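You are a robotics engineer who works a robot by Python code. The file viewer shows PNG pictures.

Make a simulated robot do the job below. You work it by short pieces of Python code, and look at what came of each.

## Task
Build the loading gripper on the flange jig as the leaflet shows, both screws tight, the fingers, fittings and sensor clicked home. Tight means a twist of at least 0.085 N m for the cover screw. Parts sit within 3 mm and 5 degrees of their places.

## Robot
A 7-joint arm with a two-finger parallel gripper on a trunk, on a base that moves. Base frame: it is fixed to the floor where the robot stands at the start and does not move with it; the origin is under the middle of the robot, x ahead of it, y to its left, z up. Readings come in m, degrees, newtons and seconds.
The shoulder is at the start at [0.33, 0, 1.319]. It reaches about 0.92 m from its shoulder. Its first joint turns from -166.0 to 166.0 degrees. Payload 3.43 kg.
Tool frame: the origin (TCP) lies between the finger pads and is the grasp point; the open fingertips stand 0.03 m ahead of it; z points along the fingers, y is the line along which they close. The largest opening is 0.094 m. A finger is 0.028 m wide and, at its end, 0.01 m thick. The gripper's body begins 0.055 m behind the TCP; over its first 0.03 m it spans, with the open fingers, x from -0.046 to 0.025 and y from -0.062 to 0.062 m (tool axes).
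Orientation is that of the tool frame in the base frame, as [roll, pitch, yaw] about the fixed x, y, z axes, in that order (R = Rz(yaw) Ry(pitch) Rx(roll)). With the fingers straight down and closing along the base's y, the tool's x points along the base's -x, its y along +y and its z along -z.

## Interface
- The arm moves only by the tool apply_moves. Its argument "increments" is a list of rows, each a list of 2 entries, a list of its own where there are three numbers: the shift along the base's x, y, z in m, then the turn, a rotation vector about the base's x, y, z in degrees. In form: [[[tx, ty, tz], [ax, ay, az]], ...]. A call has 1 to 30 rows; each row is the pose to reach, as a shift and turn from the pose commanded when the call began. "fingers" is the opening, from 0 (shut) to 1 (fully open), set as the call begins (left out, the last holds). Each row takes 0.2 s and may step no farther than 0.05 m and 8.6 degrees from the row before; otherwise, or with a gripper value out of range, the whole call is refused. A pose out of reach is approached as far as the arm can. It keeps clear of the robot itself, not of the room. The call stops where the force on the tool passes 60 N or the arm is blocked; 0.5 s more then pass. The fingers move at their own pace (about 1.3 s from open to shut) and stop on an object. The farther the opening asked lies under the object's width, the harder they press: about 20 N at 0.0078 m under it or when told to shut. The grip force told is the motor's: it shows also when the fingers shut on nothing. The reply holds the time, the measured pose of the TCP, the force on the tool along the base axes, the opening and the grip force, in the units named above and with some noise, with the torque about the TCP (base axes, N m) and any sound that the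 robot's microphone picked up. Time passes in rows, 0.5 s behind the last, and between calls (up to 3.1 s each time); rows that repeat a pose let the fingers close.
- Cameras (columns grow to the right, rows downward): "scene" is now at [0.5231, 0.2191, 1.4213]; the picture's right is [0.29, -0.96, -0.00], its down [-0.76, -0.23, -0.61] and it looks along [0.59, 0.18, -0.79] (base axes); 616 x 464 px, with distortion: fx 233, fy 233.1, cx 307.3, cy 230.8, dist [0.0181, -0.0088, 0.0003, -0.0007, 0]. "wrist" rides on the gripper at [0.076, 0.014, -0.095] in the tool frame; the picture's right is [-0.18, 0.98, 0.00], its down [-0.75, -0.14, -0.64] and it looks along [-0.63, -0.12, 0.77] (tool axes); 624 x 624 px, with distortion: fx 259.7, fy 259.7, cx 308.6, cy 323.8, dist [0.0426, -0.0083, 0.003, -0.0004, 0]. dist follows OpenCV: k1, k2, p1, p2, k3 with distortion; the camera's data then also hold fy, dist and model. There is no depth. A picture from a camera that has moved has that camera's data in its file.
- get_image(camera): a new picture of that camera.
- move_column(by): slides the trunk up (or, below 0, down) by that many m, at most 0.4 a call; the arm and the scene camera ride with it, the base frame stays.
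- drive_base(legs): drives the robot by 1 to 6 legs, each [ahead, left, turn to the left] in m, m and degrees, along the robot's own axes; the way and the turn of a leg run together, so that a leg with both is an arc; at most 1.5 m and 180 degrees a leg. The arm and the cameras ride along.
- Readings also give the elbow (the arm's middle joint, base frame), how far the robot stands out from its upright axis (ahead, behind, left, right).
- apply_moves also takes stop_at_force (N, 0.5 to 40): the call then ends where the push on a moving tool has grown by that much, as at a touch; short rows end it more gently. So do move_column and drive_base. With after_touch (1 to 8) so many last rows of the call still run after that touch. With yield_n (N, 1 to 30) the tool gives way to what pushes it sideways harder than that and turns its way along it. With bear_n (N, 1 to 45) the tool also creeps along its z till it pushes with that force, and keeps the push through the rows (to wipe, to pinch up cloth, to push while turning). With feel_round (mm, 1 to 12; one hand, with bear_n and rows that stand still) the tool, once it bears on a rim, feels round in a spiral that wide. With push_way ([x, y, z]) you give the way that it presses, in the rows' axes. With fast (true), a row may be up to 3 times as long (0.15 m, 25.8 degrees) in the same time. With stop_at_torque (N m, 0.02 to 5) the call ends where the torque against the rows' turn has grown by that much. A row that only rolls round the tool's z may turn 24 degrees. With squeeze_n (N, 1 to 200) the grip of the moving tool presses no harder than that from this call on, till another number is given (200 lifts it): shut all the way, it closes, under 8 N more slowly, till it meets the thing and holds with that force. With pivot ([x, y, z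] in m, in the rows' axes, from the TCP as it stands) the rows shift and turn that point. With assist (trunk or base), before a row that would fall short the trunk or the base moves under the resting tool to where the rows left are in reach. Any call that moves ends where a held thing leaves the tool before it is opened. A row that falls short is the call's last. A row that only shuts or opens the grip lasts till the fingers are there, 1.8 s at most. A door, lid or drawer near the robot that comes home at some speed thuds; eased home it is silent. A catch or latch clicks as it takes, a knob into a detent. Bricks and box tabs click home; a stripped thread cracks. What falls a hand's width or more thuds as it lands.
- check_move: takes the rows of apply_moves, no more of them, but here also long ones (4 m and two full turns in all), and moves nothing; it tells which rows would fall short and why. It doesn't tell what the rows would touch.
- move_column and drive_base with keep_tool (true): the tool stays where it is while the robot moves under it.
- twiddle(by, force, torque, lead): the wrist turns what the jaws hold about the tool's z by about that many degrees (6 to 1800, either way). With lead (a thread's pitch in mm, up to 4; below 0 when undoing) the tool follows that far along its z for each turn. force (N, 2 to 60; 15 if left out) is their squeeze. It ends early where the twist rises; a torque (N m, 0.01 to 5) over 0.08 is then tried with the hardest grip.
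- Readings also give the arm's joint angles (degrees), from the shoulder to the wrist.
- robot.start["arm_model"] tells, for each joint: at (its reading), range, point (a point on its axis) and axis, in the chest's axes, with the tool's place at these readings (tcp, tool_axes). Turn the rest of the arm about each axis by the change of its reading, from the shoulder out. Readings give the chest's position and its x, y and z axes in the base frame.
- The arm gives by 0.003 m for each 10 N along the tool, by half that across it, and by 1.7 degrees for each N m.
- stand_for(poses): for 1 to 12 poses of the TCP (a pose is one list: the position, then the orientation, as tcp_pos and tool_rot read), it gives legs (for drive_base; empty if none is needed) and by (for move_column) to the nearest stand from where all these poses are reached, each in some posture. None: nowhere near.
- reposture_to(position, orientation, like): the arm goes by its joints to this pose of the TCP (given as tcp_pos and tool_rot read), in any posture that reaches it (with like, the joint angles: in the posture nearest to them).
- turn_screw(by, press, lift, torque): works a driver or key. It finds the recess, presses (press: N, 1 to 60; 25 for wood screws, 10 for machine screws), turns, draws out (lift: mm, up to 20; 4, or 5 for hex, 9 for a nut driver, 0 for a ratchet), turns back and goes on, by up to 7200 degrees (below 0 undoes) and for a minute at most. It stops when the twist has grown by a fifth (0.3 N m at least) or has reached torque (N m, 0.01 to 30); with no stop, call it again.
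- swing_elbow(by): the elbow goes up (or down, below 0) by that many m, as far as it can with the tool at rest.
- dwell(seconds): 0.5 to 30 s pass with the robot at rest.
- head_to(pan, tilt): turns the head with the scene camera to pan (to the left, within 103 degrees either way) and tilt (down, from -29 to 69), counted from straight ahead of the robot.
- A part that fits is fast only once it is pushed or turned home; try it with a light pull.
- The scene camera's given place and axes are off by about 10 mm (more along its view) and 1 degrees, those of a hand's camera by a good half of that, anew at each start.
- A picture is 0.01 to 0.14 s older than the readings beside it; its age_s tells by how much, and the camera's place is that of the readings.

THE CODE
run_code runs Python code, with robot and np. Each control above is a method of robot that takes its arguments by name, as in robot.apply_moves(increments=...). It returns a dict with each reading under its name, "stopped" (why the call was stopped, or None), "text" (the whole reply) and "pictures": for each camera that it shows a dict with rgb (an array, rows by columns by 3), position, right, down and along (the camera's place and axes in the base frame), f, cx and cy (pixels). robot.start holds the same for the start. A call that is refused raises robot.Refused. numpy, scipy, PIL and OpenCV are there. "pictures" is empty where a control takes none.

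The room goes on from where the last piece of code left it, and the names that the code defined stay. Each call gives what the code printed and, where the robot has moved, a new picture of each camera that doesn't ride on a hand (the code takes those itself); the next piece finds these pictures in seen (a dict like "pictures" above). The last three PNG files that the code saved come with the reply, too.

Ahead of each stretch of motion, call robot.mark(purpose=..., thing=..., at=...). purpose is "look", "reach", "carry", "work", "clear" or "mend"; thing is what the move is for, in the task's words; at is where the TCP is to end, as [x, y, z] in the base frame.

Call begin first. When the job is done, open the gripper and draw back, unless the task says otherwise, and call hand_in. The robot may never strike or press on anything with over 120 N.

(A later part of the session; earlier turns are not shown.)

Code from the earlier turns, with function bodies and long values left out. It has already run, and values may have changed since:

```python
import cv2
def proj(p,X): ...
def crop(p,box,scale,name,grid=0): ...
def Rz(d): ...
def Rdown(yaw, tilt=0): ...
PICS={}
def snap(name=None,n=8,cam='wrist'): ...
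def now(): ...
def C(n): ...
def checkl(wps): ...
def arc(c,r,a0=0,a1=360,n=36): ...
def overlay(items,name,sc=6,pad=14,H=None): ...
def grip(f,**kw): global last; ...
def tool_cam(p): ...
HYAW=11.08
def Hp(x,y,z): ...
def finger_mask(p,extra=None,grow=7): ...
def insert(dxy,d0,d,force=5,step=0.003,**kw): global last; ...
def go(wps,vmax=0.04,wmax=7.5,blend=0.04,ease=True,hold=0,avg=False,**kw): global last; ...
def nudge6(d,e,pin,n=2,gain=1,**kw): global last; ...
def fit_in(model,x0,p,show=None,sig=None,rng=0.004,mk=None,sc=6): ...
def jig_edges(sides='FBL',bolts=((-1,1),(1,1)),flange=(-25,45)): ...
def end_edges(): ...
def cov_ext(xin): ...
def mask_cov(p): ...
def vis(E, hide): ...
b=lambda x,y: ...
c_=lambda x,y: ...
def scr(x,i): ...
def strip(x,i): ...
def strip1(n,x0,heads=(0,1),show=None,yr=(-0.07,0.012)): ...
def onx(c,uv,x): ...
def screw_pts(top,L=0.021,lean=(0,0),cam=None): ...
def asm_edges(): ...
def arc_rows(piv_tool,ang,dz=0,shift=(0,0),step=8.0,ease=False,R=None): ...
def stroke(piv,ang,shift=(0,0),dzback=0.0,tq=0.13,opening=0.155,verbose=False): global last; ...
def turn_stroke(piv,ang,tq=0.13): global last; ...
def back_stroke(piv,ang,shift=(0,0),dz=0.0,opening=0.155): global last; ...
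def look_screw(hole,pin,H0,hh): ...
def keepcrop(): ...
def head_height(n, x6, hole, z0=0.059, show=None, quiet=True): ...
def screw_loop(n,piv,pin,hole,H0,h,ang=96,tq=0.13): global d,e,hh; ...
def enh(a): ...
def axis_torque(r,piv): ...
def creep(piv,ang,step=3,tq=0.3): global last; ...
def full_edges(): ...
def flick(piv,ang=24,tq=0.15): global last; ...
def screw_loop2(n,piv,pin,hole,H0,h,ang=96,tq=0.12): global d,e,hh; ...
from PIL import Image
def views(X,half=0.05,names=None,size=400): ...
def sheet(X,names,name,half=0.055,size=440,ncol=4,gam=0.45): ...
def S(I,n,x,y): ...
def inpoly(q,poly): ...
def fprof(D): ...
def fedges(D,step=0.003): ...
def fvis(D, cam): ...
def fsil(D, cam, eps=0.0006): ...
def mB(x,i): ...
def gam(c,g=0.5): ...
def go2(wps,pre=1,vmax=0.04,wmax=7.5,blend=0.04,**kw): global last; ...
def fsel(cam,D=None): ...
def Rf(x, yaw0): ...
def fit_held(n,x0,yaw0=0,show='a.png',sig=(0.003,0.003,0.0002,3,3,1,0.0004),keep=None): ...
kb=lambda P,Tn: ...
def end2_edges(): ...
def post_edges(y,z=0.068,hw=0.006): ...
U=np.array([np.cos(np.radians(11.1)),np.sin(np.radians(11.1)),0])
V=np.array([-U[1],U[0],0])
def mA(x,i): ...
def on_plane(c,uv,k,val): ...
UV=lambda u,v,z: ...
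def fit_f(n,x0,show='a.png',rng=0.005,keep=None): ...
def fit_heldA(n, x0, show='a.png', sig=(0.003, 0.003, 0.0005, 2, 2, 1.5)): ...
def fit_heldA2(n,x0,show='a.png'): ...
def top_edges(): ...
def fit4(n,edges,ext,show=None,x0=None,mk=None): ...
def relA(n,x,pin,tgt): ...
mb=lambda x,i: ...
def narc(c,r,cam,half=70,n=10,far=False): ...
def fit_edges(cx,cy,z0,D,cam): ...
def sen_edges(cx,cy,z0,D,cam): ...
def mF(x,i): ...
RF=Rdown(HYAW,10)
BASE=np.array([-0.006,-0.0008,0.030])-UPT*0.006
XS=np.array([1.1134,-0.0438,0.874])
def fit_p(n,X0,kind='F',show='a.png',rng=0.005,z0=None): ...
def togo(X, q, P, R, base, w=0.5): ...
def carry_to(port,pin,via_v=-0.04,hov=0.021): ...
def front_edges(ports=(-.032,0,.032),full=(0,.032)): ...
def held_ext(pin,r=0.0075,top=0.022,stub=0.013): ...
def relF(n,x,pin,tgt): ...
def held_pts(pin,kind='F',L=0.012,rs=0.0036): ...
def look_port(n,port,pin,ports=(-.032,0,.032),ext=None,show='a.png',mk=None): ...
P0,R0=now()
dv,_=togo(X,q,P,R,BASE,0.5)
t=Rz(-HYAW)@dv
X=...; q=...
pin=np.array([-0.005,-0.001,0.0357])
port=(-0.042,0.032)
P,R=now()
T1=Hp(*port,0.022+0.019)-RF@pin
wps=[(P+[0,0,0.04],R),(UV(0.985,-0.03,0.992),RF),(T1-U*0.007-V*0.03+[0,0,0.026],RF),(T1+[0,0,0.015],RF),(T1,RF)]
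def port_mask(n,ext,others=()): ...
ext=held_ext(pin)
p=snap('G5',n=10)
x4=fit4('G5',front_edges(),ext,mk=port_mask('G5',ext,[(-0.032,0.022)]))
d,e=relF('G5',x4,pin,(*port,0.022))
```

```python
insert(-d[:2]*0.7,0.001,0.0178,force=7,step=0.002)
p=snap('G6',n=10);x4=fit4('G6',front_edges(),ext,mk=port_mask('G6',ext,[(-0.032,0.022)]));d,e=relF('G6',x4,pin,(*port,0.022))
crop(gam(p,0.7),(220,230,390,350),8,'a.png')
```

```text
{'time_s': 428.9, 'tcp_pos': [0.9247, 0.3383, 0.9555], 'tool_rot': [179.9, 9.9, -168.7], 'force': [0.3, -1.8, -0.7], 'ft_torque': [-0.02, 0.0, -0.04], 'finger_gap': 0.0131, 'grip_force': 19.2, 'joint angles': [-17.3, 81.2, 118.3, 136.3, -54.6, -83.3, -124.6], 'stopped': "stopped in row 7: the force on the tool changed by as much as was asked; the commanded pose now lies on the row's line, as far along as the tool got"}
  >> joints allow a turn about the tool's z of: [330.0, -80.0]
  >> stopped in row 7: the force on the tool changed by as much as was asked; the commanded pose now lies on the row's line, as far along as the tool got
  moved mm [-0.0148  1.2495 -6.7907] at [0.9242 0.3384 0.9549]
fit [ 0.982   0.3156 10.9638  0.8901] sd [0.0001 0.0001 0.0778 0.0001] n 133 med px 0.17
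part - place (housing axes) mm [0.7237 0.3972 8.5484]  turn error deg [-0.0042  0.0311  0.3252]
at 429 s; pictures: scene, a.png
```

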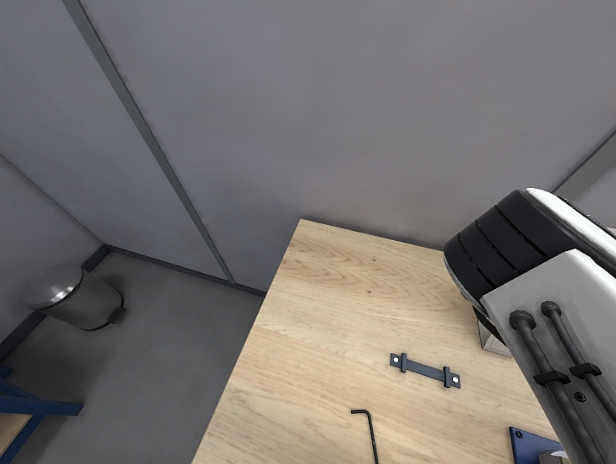

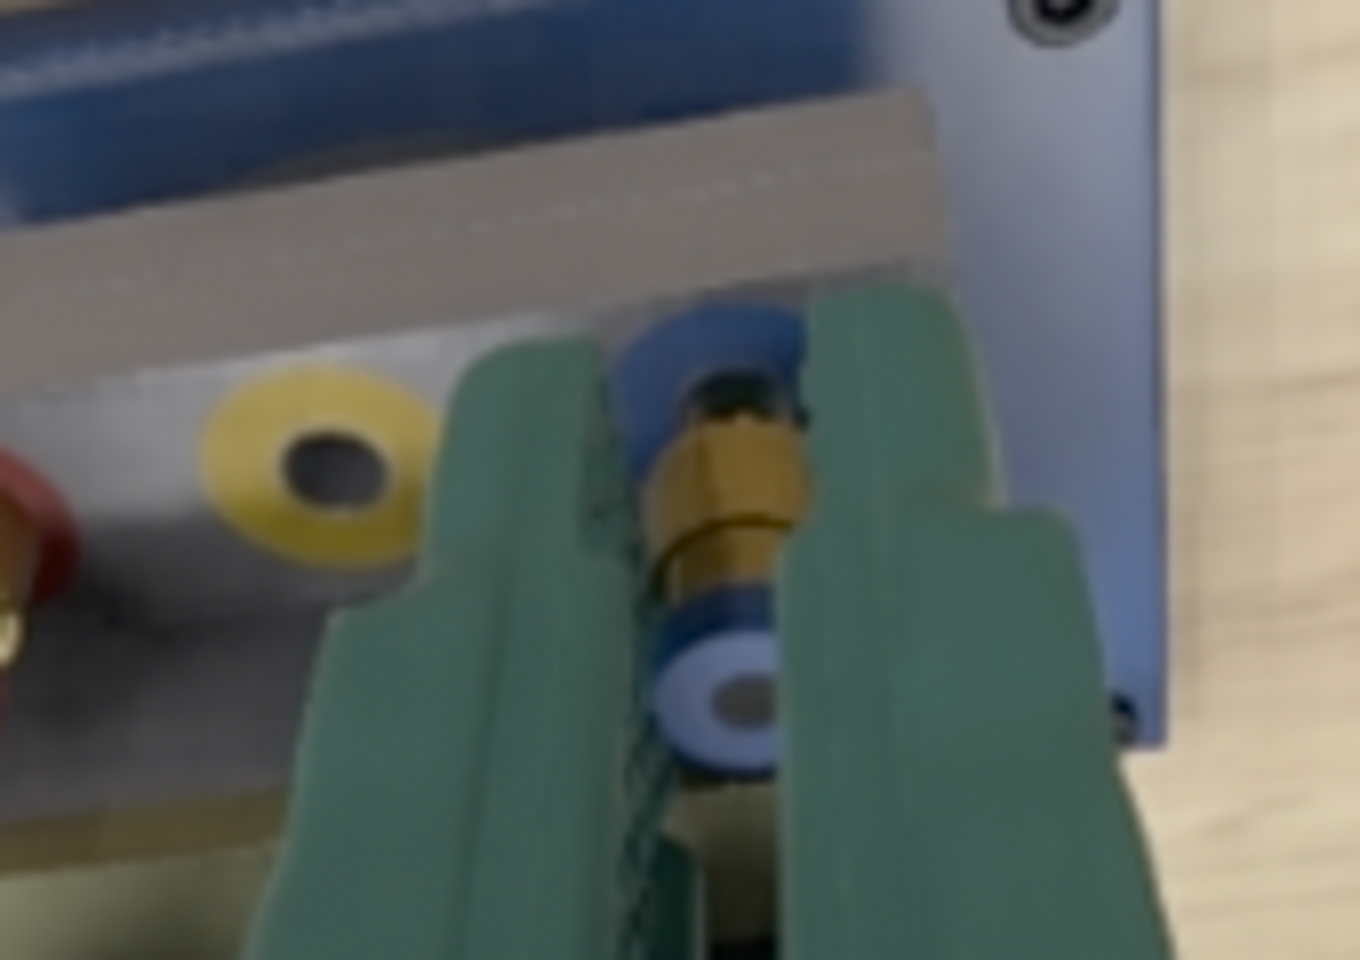

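```python
insert((Rz(HYAW)@[-0.0005,-0.0006,0])[:2],-0.0003,0.0112,force=8,step=0.0017)
p=snap('G7',n=10);x4=fit4('G7',front_edges(),ext,mk=port_mask('G7',ext,[(-0.032,0.022)]));d,e=relF('G7',x4,pin,(*port,0.022))
crop(gam(p,0.7),(220,230,390,350),8,'a.png')
```

```text
{'time_s': 430.9, 'tcp_pos': [0.9261, 0.3374, 0.9441], 'tool_rot': [179.9, 10.0, -168.7], 'force': [1.9, -1.1, 5.7], 'ft_torque': [-0.06, -0.05, -0.02], 'finger_gap': 0.0131, 'grip_force': 19.5, 'joint angles': [-17.4, 80.2, 119.4, 135.4, -53.1, -82.9, -124.4], 'stopped': None}
  >> joints allow a turn about the tool's z of: [330.0, -90.0]
  >> heard: snap
  moved mm [-0.5881 -0.1961 -9.002 ] at [0.9236 0.3382 0.9459]
fit [ 0.9809  0.3158 11.0705  0.8905] sd [0.0001 0.0001 0.0831 0.0001] n 123 med px 0.14
part - place (housing axes) mm [ 1.1679 -0.0335 -0.9251]  turn error deg [-0.0648  0.0915  0.2733]
at 431 s; pictures: scene, a.png
```

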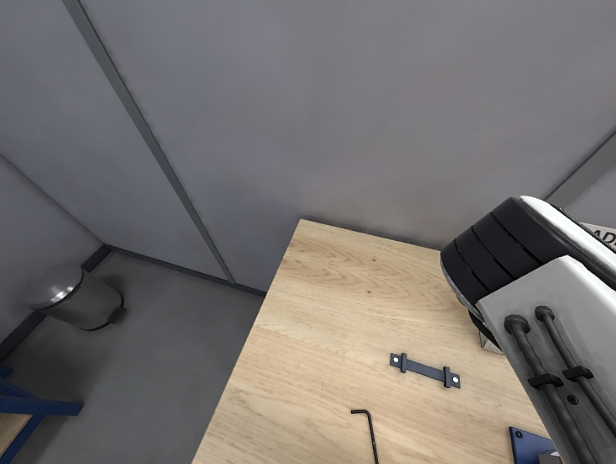

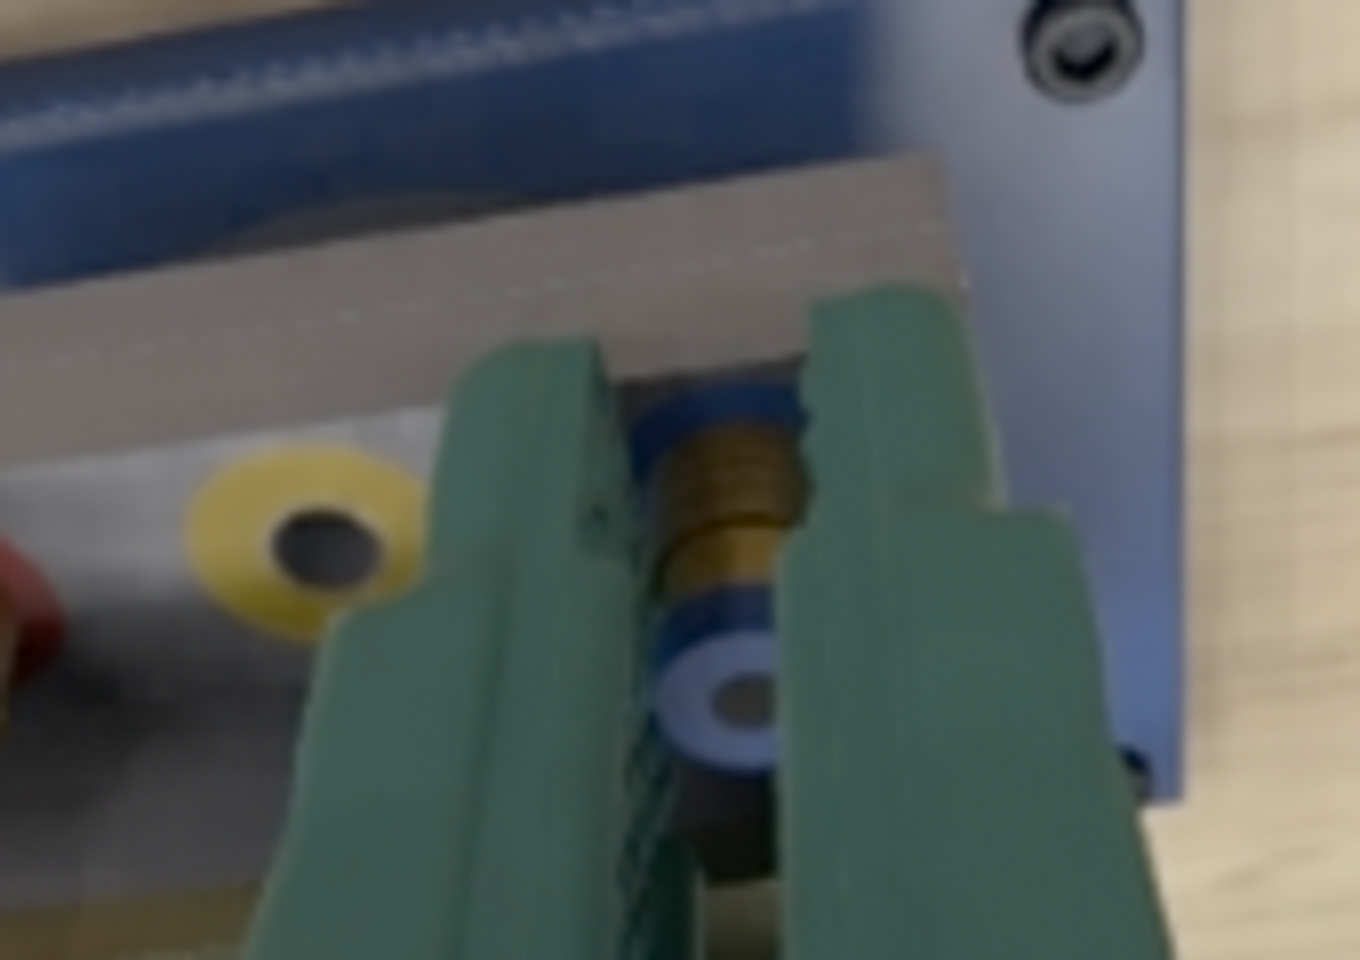

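```python
BASES=np.array([-0.003,-0.0008,0.044]);GS=XS-RF@BASES
P,R=now()
wps=[(P+[-0.001,0,0.034],R),(UV(0.975,0.06,0.988),RF),(UV(1.01,-0.08,0.988),RF),(GS+[-0.002,0.01,0.06],RF),(GS+[0,0,0.026],RF)]
robot.mark(purpose='reach',thing='sensor',at=GS.tolist())
go2(wps,vmax=0.04,blend=0.022,fingers=0.27)
p=snap('Y1',n=10);X,q,P,R=fit_p('Y1',XS,'S');dv,_=togo(X,q,P,R,BASES,0.5);print('to go',dv*1e3)
```

```text
{'time_s': 435.1, 'tcp_pos': [1.1015, -0.0465, 0.942], 'tool_rot': [179.7, 9.9, -169.2], 'force': [0.2, 0.1, 1.0], 'ft_torque': [-0.01, -0.05, 0.01], 'finger_gap': 0.0259, 'grip_force': 0.1, 'joint angles': [40.2, 75.0, 91.5, 44.2, -70.5, -77.6, -86.4], 'stopped': None}
  >> joints allow a turn about the tool's z of: [260.0, -90.0]
  at [ 1.101  -0.0458  0.9421] err mm [-1.8604 -0.7871 -0.6778] rot err [ 0.0456  0.2824 -0.2014]
fit [ 1.1142 -0.0447 -0.      0.8732] sd [0.0003 0.0001 0.0001 0.0004] n 88 med px 0.16
shoulder in tool mm [-1.3465 -1.4524 70.2111]
to go [  2.5692  -0.0814 -25.6931]
at 435 s; pictures: scene, a.png
```

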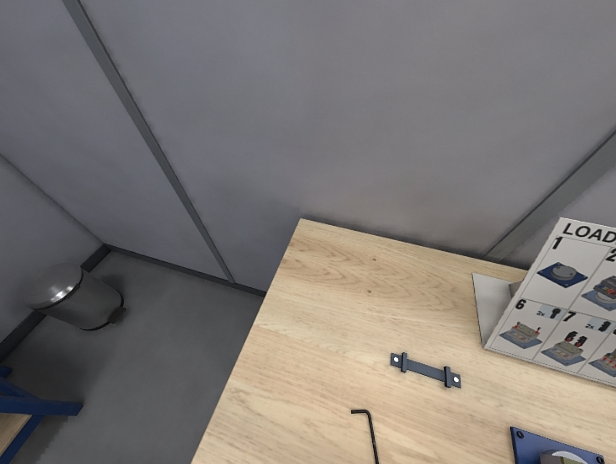

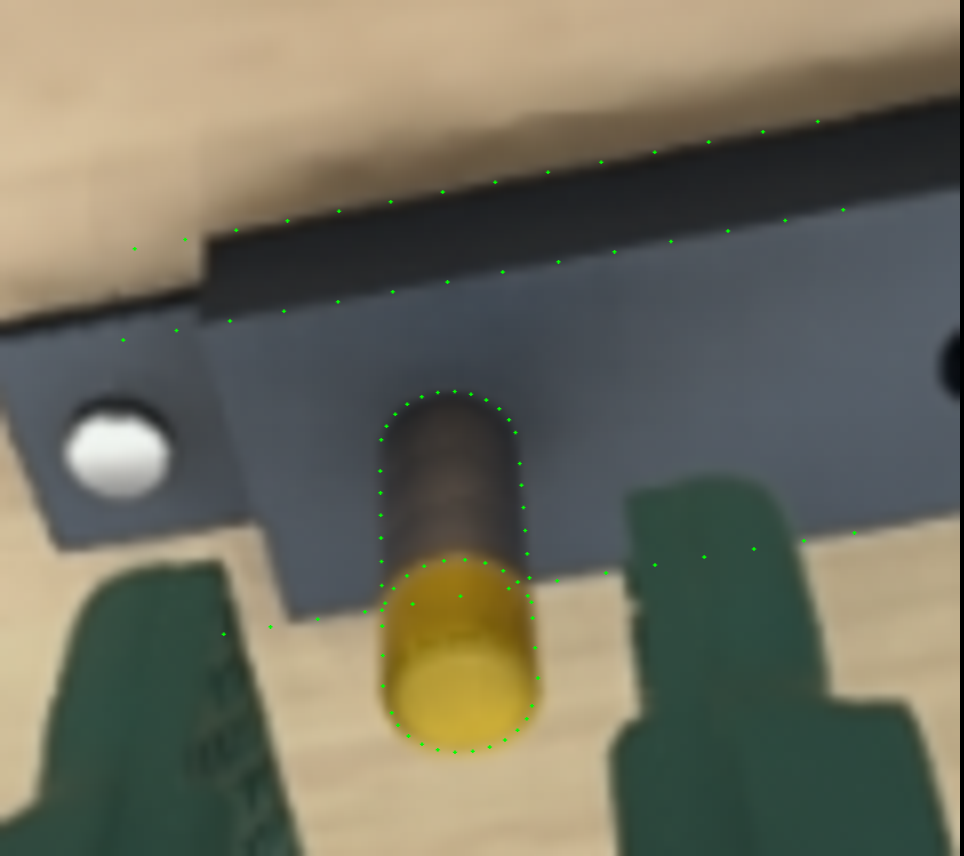

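```python
P0,R0=now();go([(P0+dv*[0.85,0.5,0.98],R0)],vmax=0.012)
p=snap('Y2',n=10);X,q,P,R=fit_p('Y2',X,'S');dv,_=togo(X,q,P,R,BASES,0.5);t=Rz(-HYAW)@dv;print('to go',t*1e3)
if abs(t[1])<0.0012 and -0.0022<t[0]<0.0022 and abs(t[2])<0.0025:
    grip(0.0);p=snap('Y3',n=10);X,q,P,R=fit_p('Y3',X,'S',show='b.png',rng=0.002)
```

```text
{'time_s': 436.3, 'tcp_pos': [1.104, -0.0447, 0.9168], 'tool_rot': [180.0, 9.9, -169.2], 'force': [1.0, 0.0, -0.2], 'ft_torque': [0.01, 0.0, 0.0], 'finger_gap': 0.0259, 'grip_force': 0.1, 'joint angles': [41.5, 72.8, 91.2, 40.8, -69.3, -75.2, -84.9], 'stopped': None}
  >> joints allow a turn about the tool's z of: [250.0, -90.0]
  at [ 1.1022 -0.045   0.9165] err mm [-0.9562  0.8788 -0.4861] rot err [-0.1204 -0.0887 -0.0585]
fit [ 1.1139 -0.0438  0.0004  0.8735] sd [0.0004 0.0001 0.0002 0.0004] n 77 med px 0.1
shoulder in tool mm [-4.1744 -0.9942 44.3003]
to go [ 1.0099 -0.1698  0.142 ]
{'time_s': 437.3, 'tcp_pos': [1.1039, -0.0448, 0.916], 'tool_rot': [179.9, 10.1, -169.0], 'force': [0.1, -0.4, 0.3], 'ft_torque': [0.01, 0.02, 0.0], 'finger_gap': 0.0112, 'grip_force': 19.2, 'joint angles': [41.6, 72.8, 91.2, 40.7, -69.1, -75.3, -85.0], 'stopped': None}
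  >> mean force: [0.32, -0.32, 0.19]
  >> joints allow a turn about the tool's z of: [250.0, -90.0]
fit [ 1.1142 -0.0439  0.0001  0.8737] sd [0.0006 0.0001 0.0003 0.0005] n 49 med px 0.11
shoulder in tool mm [-3.8521 -1.2622 44.8005]
at 437 s; pictures: scene, a.png, b.png
```

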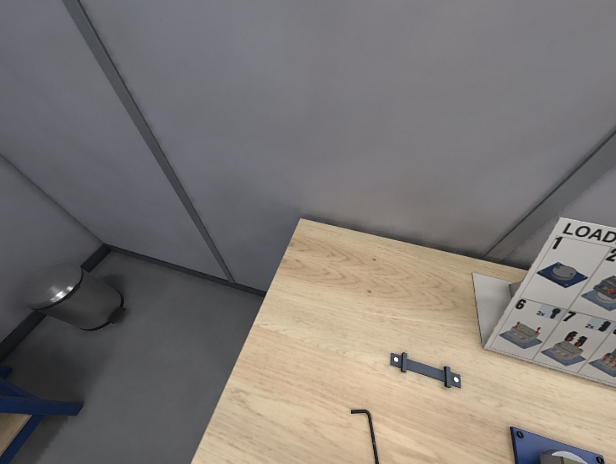

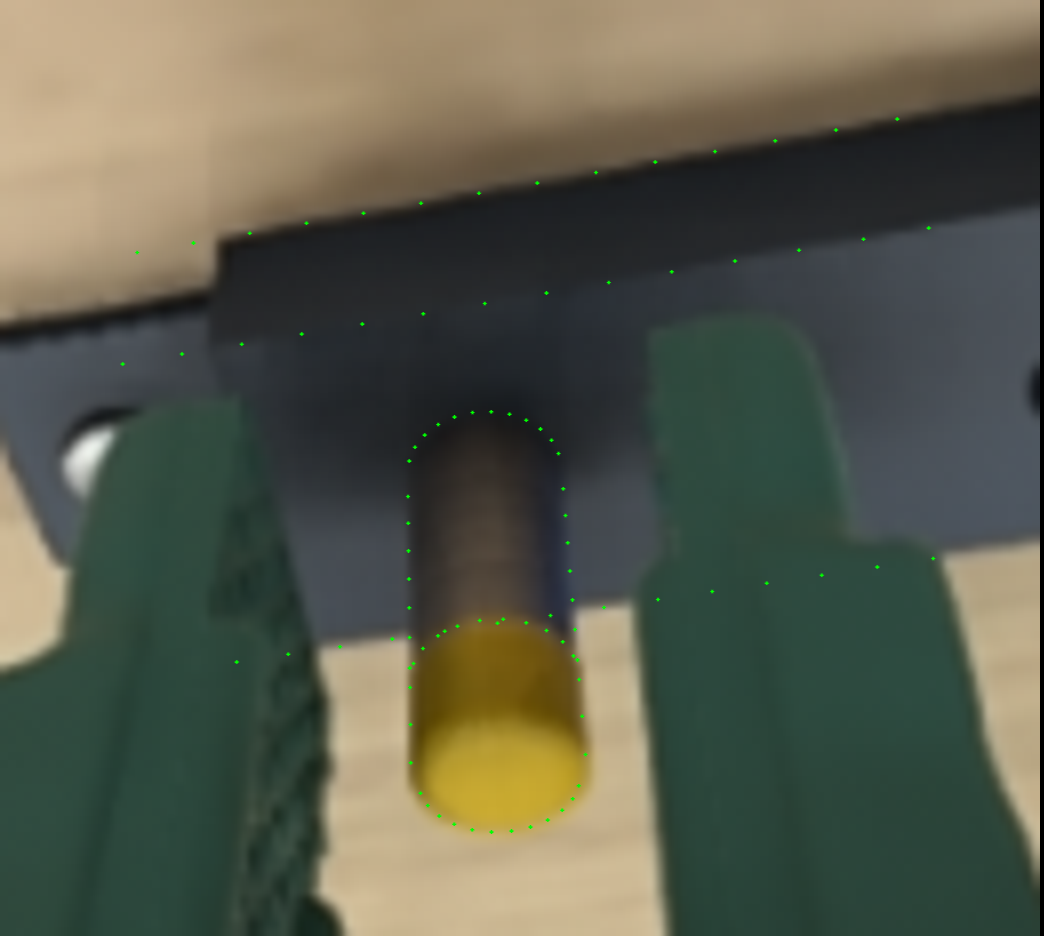

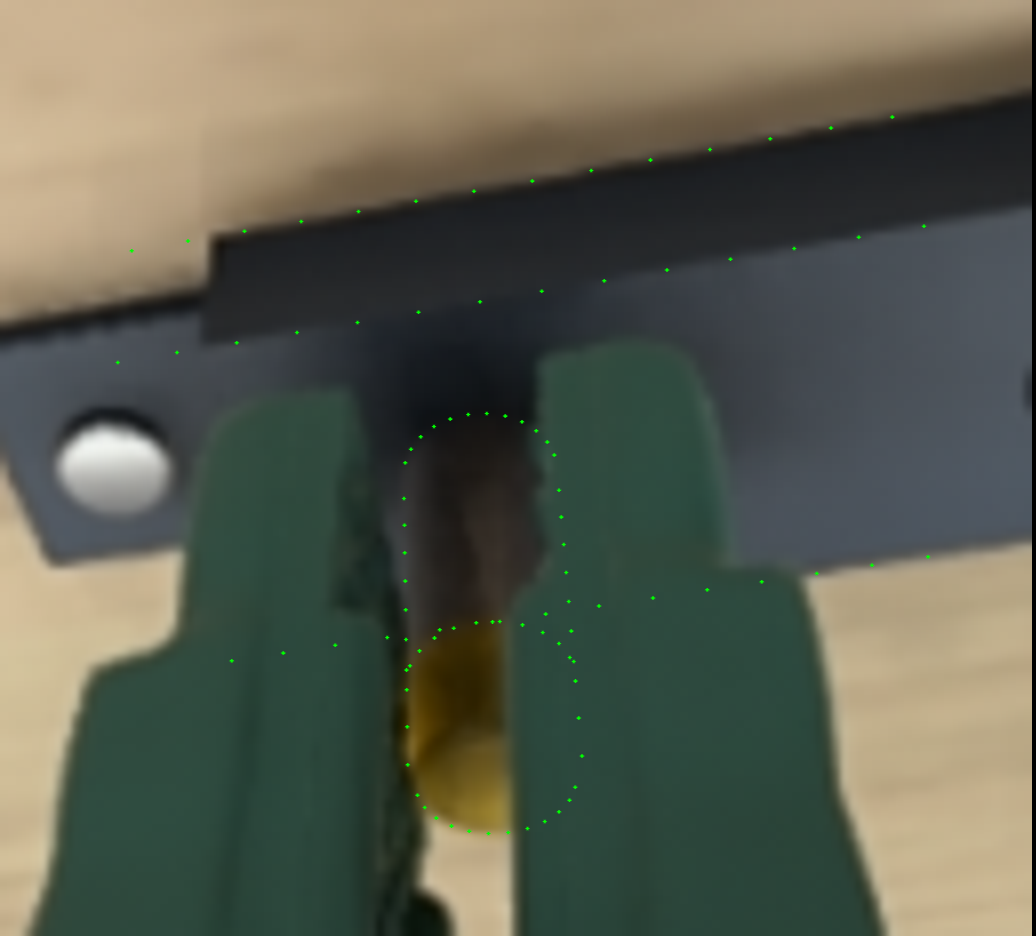

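```python
pin=np.array([-0.004,-0.001,0.0445]);port=(-0.042,0.0)
P,R=now();T1=Hp(-0.041,0.0005,0.022+0.0215)-RF@pin
wps=[(P+[0,0,0.04],R),(UV(0.985,-0.04,1.003),RF),(T1-U*0.006-V*0.012+[0,0,0.027],RF),(T1+[0,0,0.012],RF),(T1,RF)]
robot.mark(purpose='carry',thing='sensor',at=(Hp(*port,0.022)-RF@pin).tolist())
go(wps,vmax=0.038,blend=0.02,avg=True)
p=snap('Y4',n=10);OTH=[(-0.032,0.022),(0.032,0.022)]
ext=held_ext(pin,0.0065,0.033,0.014);x4=fit4('Y4',front_edges(),ext,show='a.png',mk=port_mask('Y4',ext,OTH));d,e=relF('Y4',x4,pin,(*port,0.022))
overlay([(gam(tool_cam(PICS[n]),0.6),held_pts(pin,'S',L=0.012,rs=0.0039)) for n in('Y3','Y4')],'b.png',16,pad=10)
```

```text
{'time_s': 440.6, 'tcp_pos': [0.9296, 0.3048, 0.9755], 'tool_rot': [179.9, 10.1, -169.0], 'force': [-0.1, -0.4, -0.2], 'ft_torque': [0.0, -0.01, -0.02], 'finger_gap': 0.0112, 'grip_force': 19.9, 'joint angles': [-12.3, 80.1, 112.7, 134.0, -58.6, -87.0, -125.0], 'stopped': None}
  >> joints allow a turn about the tool's z of: [330.0, -70.0]
  at [0.9285 0.3051 0.9761] err mm [-0.7628 -1.2943 -0.5303] rot err [ 0.1471 -0.0643 -0.1056]
fit [ 0.9816  0.316  11.061   0.8902] sd [0.0001 0.0001 0.0745 0.0001] n 141 med px 0.11
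part - place (housing axes) mm [-0.4725 -1.4791 20.7902]  turn error deg [ 0.1471 -0.0643 -0.0866]
at 441 s; pictures: scene, a.png, b.png
```

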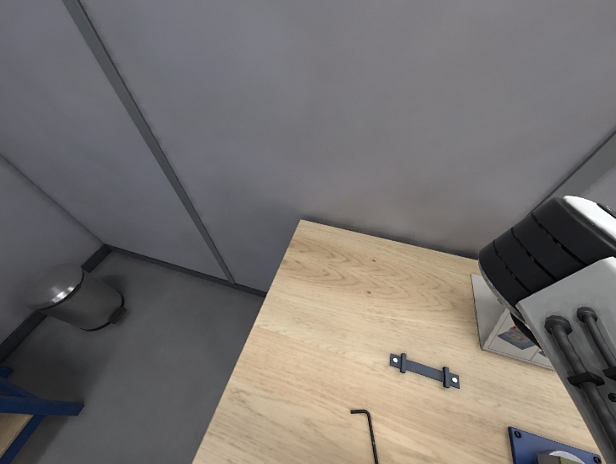

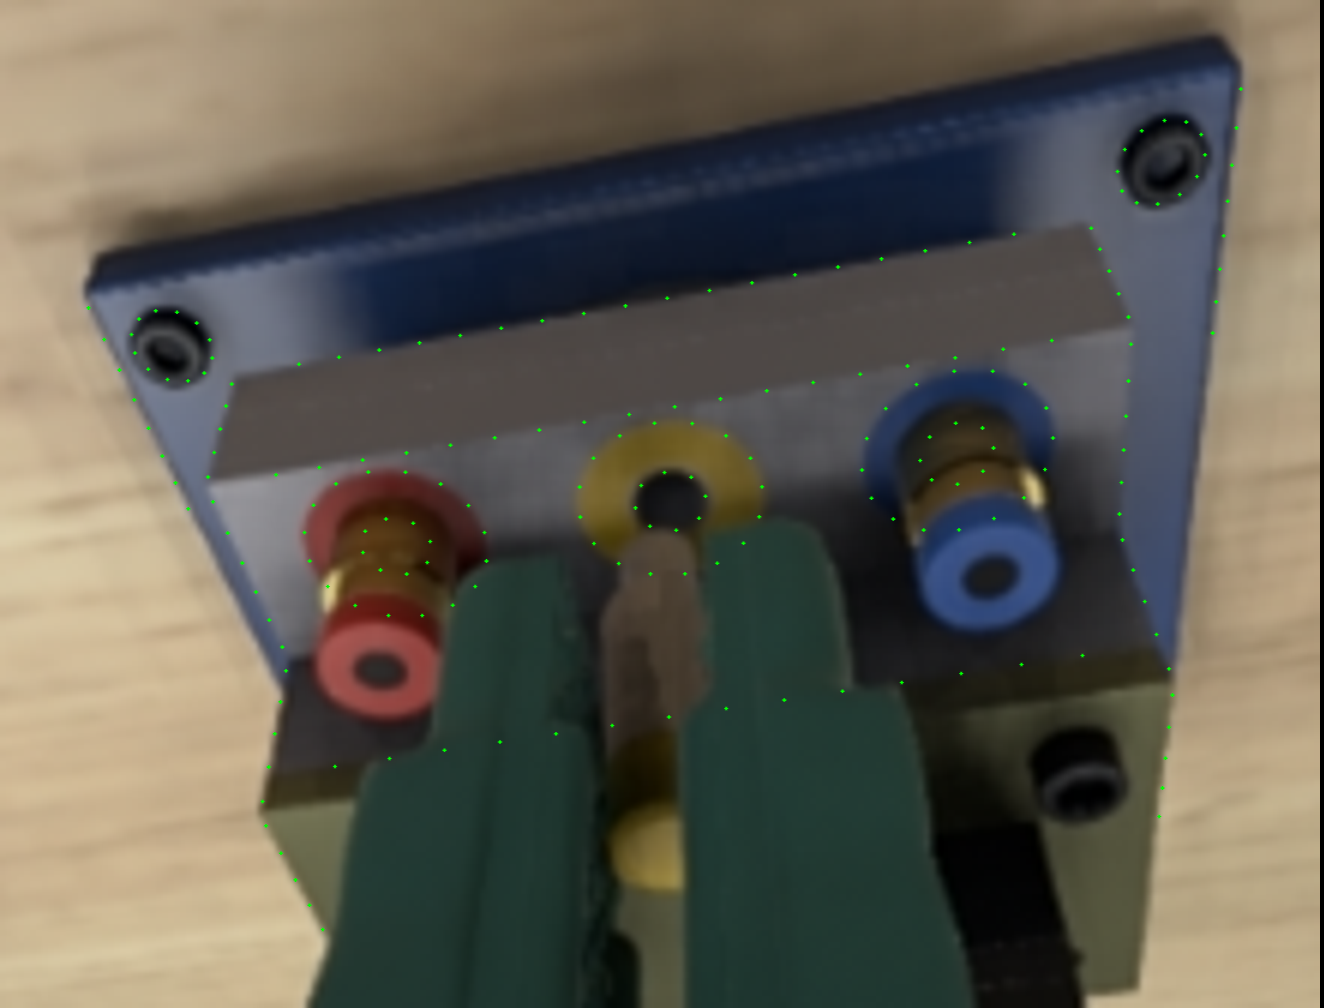

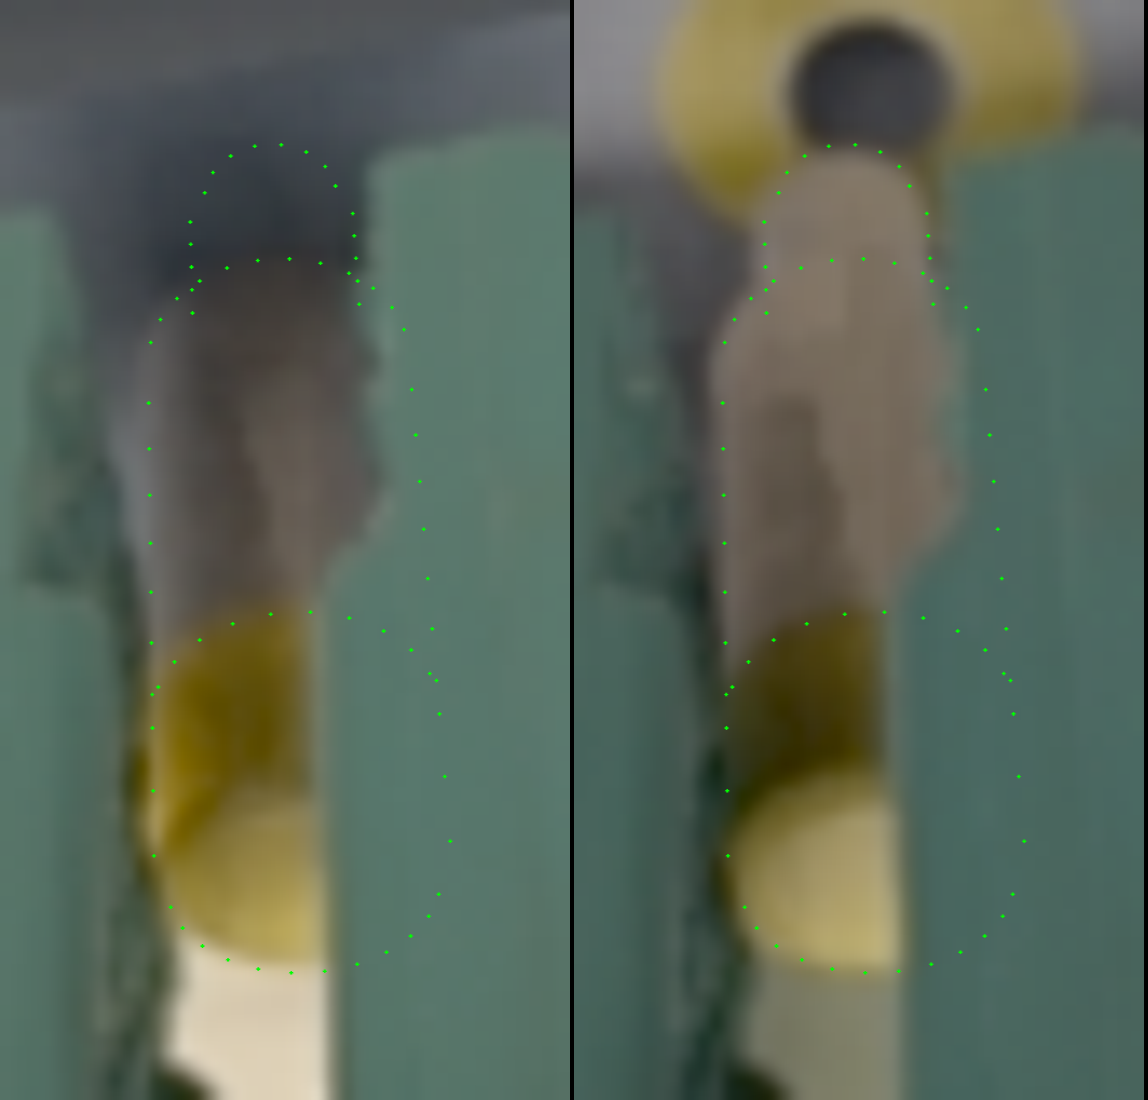

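```python
pin=np.array([-0.004,-0.00135,0.0445])
nudge6(Rz(HYAW)@[0.0004,0.0009,-0.006],e*0,pin)
p=snap('Y5',n=10);x4=fit4('Y5',front_edges(),ext,mk=port_mask('Y5',ext,OTH));d,e=relF('Y5',x4,pin,(*port,0.022))
crop(gam(p,0.7),(230,230,400,350),8,'a.png')
```

```text
{'time_s': 441.4, 'tcp_pos': [0.9309, 0.3067, 0.9725], 'tool_rot': [179.9, 10.1, -169.0], 'force': [0.4, 0.0, 1.0], 'ft_torque': [0.02, 0.03, -0.03], 'finger_gap': 0.0112, 'grip_force': 20.1, 'joint angles': [-12.7, 79.8, 113.3, 133.6, -58.0, -86.6, -124.6], 'stopped': None}
  >> joints allow a turn about the tool's z of: [330.0, -70.0]
fit [ 0.9823  0.3145 11.002   0.8888] sd [0.0001 0.0001 0.074  0.0001] n 139 med px 0.19
part - place (housing axes) mm [ 0.9696 -0.6638 16.5694]  turn error deg [ 0.1118 -0.1001 -0.0915]
at 441 s; pictures: scene, a.png
```

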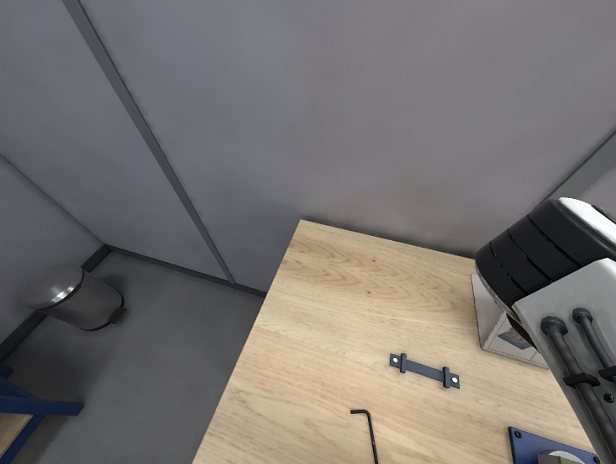

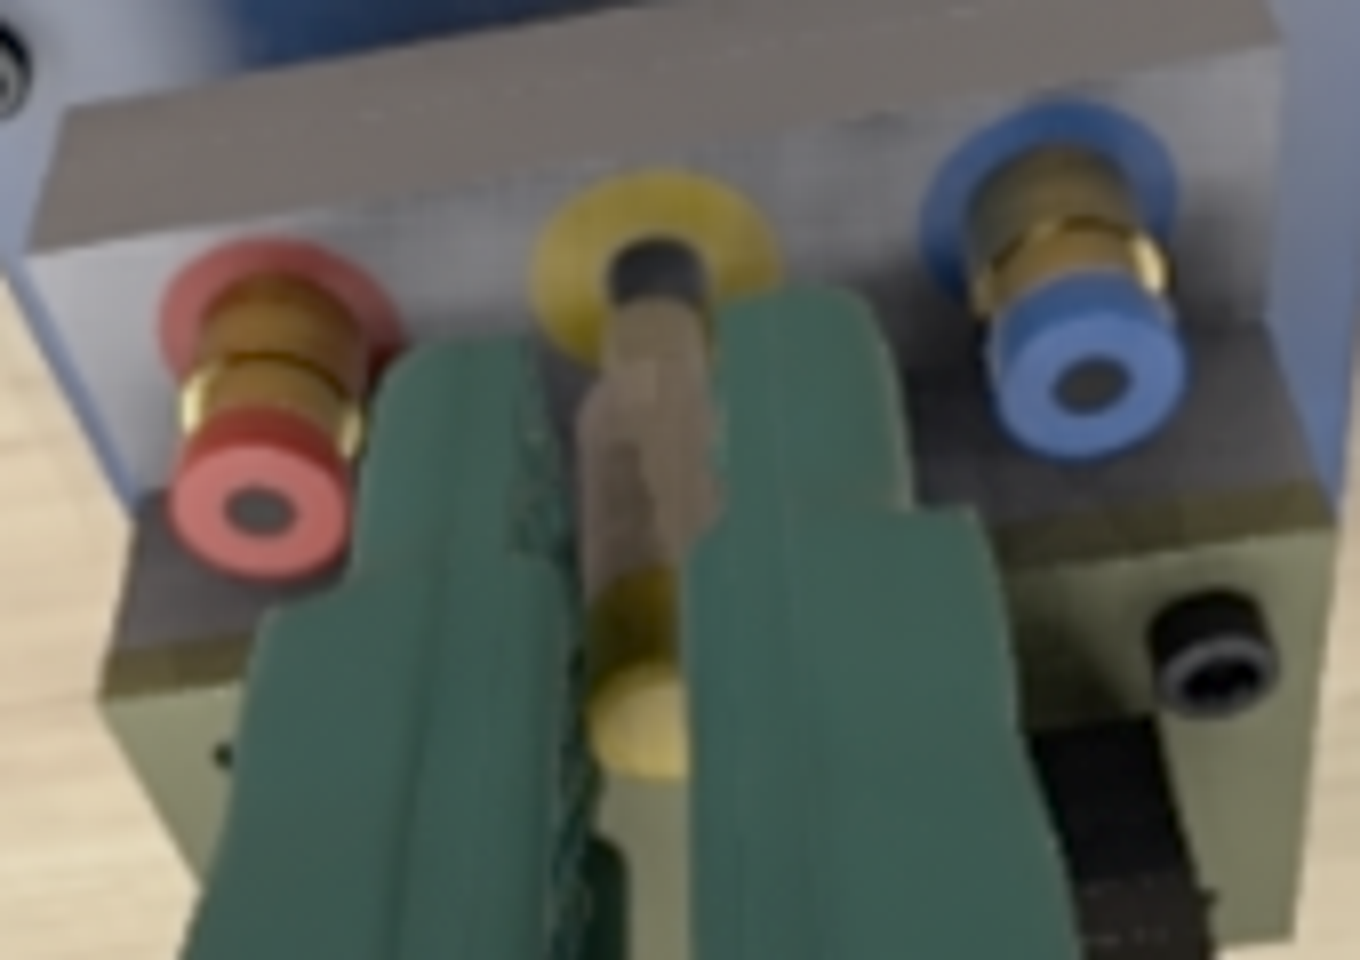

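```python
insert((Rz(HYAW)@[-0.0008,0.0003,0])[:2],0.001,0.0192,force=7,step=0.002)
p=snap('Y6',n=10);x4=fit4('Y6',front_edges(),ext,mk=port_mask('Y6',ext,OTH));d,e=relF('Y6',x4,pin,(*port,0.022))
crop(gam(p,0.7),(230,230,400,350),8,'a.png')
```

```text
{'time_s': 443.2, 'tcp_pos': [0.93, 0.3067, 0.9643], 'tool_rot': [-179.8, 10.5, -169.1], 'force': [-0.1, -0.9, 1.5], 'ft_torque': [-0.02, 0.01, 0.01], 'finger_gap': 0.0112, 'grip_force': 19.9, 'joint angles': [-13.0, 79.0, 114.3, 133.5, -56.3, -86.4, -124.7], 'stopped': "stopped in row 7: the force on the tool changed by as much as was asked; the commanded pose now lies on the row's line, as far along as the tool got"}
  >> joints allow a turn about the tool's z of: [330.0, -70.0]
  >> stopped in row 7: the force on the tool changed by as much as was asked; the commanded pose now lies on the row's line, as far along as the tool got
  moved mm [-1.5277  1.5191 -4.9869] at [0.9289 0.3066 0.9655]
fit [ 0.9818  0.315  10.8805  0.891 ] sd [0.0001 0.0001 0.0739 0.0001] n 127 med px 0.14
part - place (housing axes) mm [0.3749 0.2484 9.3676]  turn error deg [-0.1432 -0.3665 -0.0483]
at 443 s; pictures: scene, a.png
```

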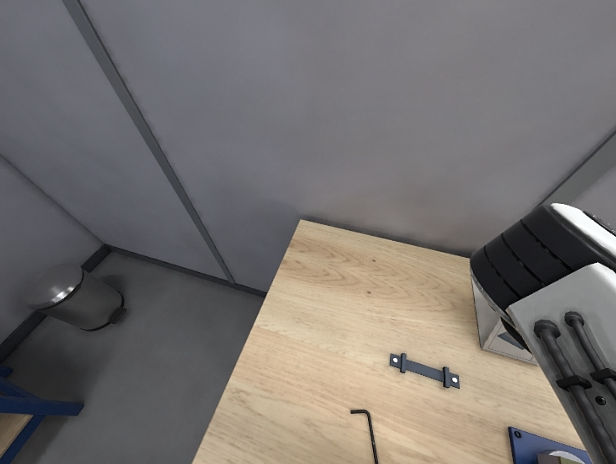

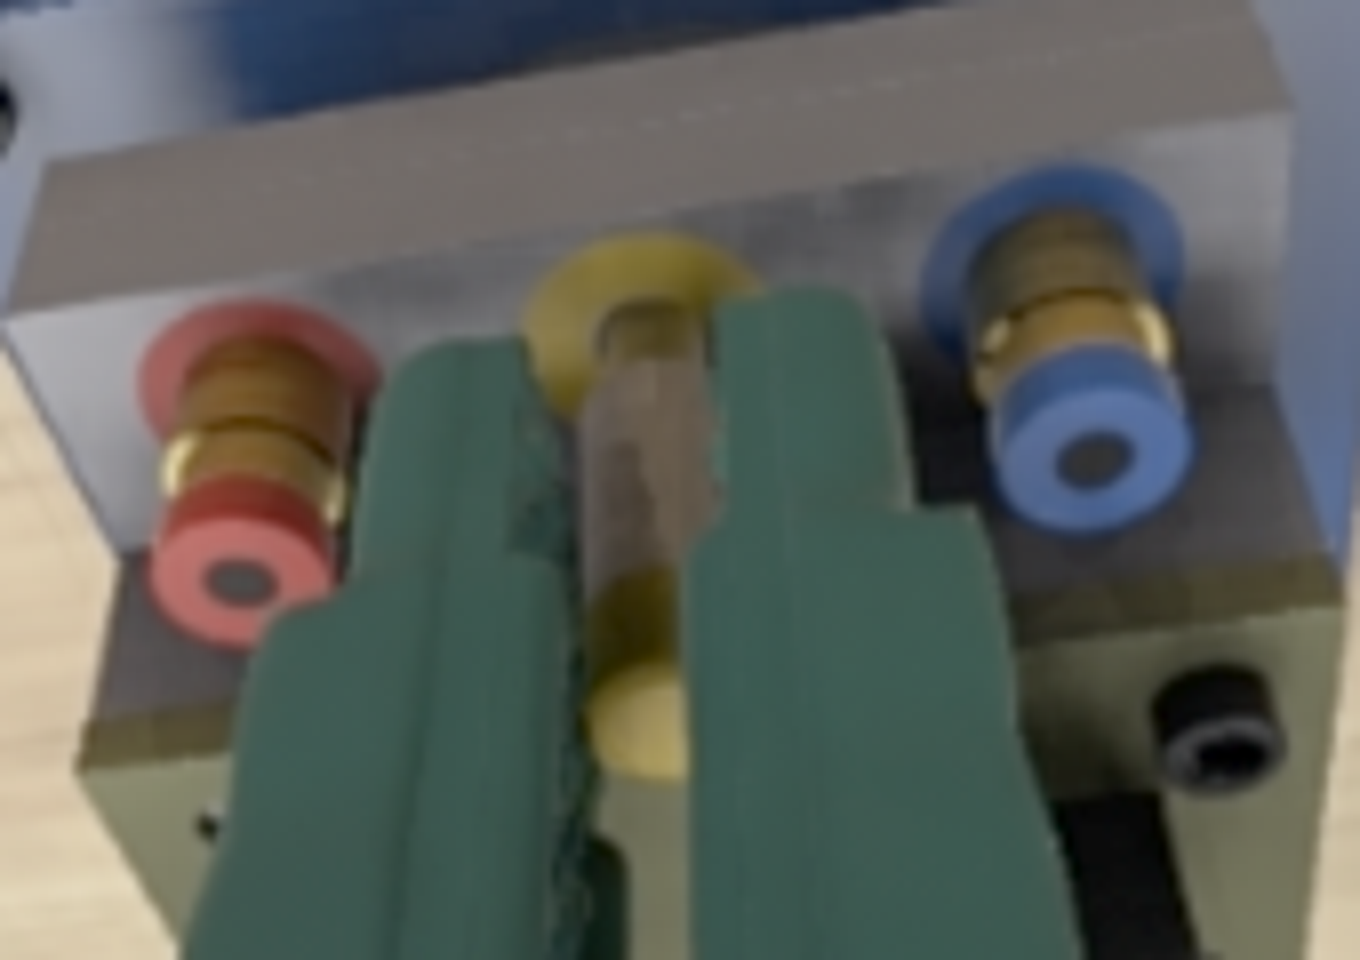

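```python
insert((Rz(HYAW)@[0.0001,-0.0007,0])[:2],-0.0004,0.0118,force=8,step=0.0017)
p=snap('Y7',n=10);x4=fit4('Y7',front_edges(),ext,mk=port_mask('Y7',ext,OTH));d,e=relF('Y7',x4,pin,(*port,0.022))
crop(gam(p,0.7),(230,230,400,350),8,'a.png')
```

```text
{'time_s': 445.4, 'tcp_pos': [0.9311, 0.3049, 0.9544], 'tool_rot': [179.9, 9.9, -169.1], 'force': [3.6, -0.9, 3.8], 'ft_torque': [0.02, -0.03, -0.06], 'finger_gap': 0.0112, 'grip_force': 20.1, 'joint angles': [-13.1, 78.1, 115.3, 132.2, -55.6, -85.7, -123.8], 'stopped': None}
  >> joints allow a turn about the tool's z of: [330.0, -80.0]
  >> heard: snap
  moved mm [  0.2225  -0.0102 -11.5086] at [0.9291 0.3066 0.954 ]
fit [ 0.9813  0.3156 10.8805  0.8894] sd [0.0001 0.0001 0.077  0.0001] n 127 med px 0.14
part - place (housing axes) mm [ 0.4883 -0.2838 -0.5796]  turn error deg [ 0.064   0.2672 -0.0487]
at 445 s; pictures: scene, a.png
```

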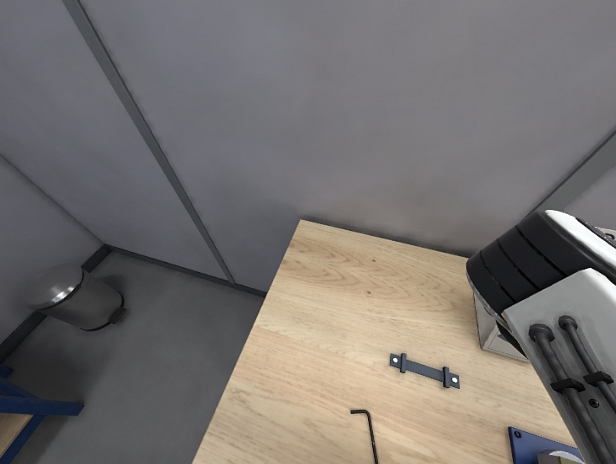

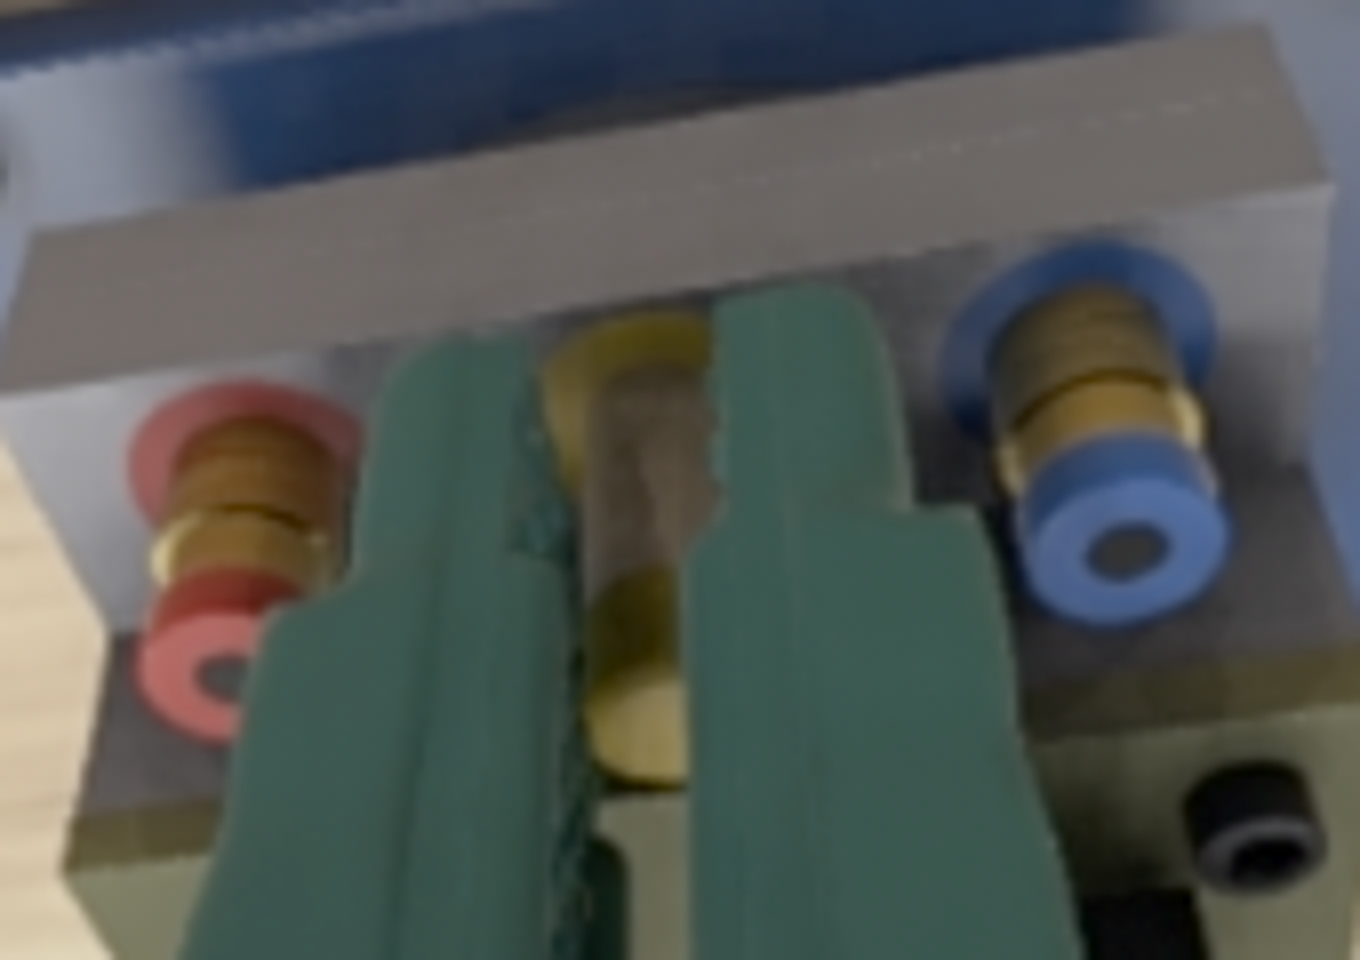

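```python
P,R=now();END=UV(0.935,0.105,1.07)
checkl([(P+[-0.002,0,0.04],R),(END,Rdown(HYAW,10))])
robot.mark(purpose='clear',thing='loading gripper',at=END.tolist())
go2([(P+[-0.001,0,0.036],R)],vmax=0.02,fingers=0.21)
go([(END,Rdown(HYAW,10))],vmax=0.035,fingers=1.0,avg=True,hold=1)
p=snap('Z1',n=12);Image.fromarray(gam(p,0.75)['rgb']).resize((1248,1248),Image.BICUBIC).rotate(180).save('a.png')
```

```text
every row is in reach
{'time_s': 447.9, 'tcp_pos': [0.9288, 0.3074, 0.9894], 'tool_rot': [179.9, 9.8, -169.1], 'force': [-0.1, -0.1, 0.2], 'ft_torque': [0.01, -0.01, -0.01], 'finger_gap': 0.0192, 'grip_force': 0.1, 'joint angles': [-13.5, 80.2, 110.5, 135.5, -60.3, -88.6, -124.4], 'stopped': None}
  >> joints allow a turn about the tool's z of: [330.0, -70.0]
  at [0.9279 0.308  0.9911] err mm [-0.183   1.3492  1.127 ] rot err [-0.0363 -0.0184  0.1243]
{'time_s': 449.3, 'tcp_pos': [0.8955, 0.2831, 1.0686], 'tool_rot': [-180.0, 10.2, -169.2], 'force': [0.0, 0.8, 0.0], 'ft_torque': [0.03, 0.01, -0.01], 'finger_gap': 0.0939, 'grip_force': 0.1, 'joint angles': [-4.8, 83.7, 97.7, 140.5, -72.8, -97.2, -134.3], 'stopped': None}
  >> joints allow a turn about the tool's z of: [310.0, -40.0]
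  at [0.8949 0.2821 1.0687] err mm [-2.3447 -0.9305 -1.3143] rot err [ 0.108  -0.1198 -0.2223]
at 449 s; pictures: scene, a.png
```

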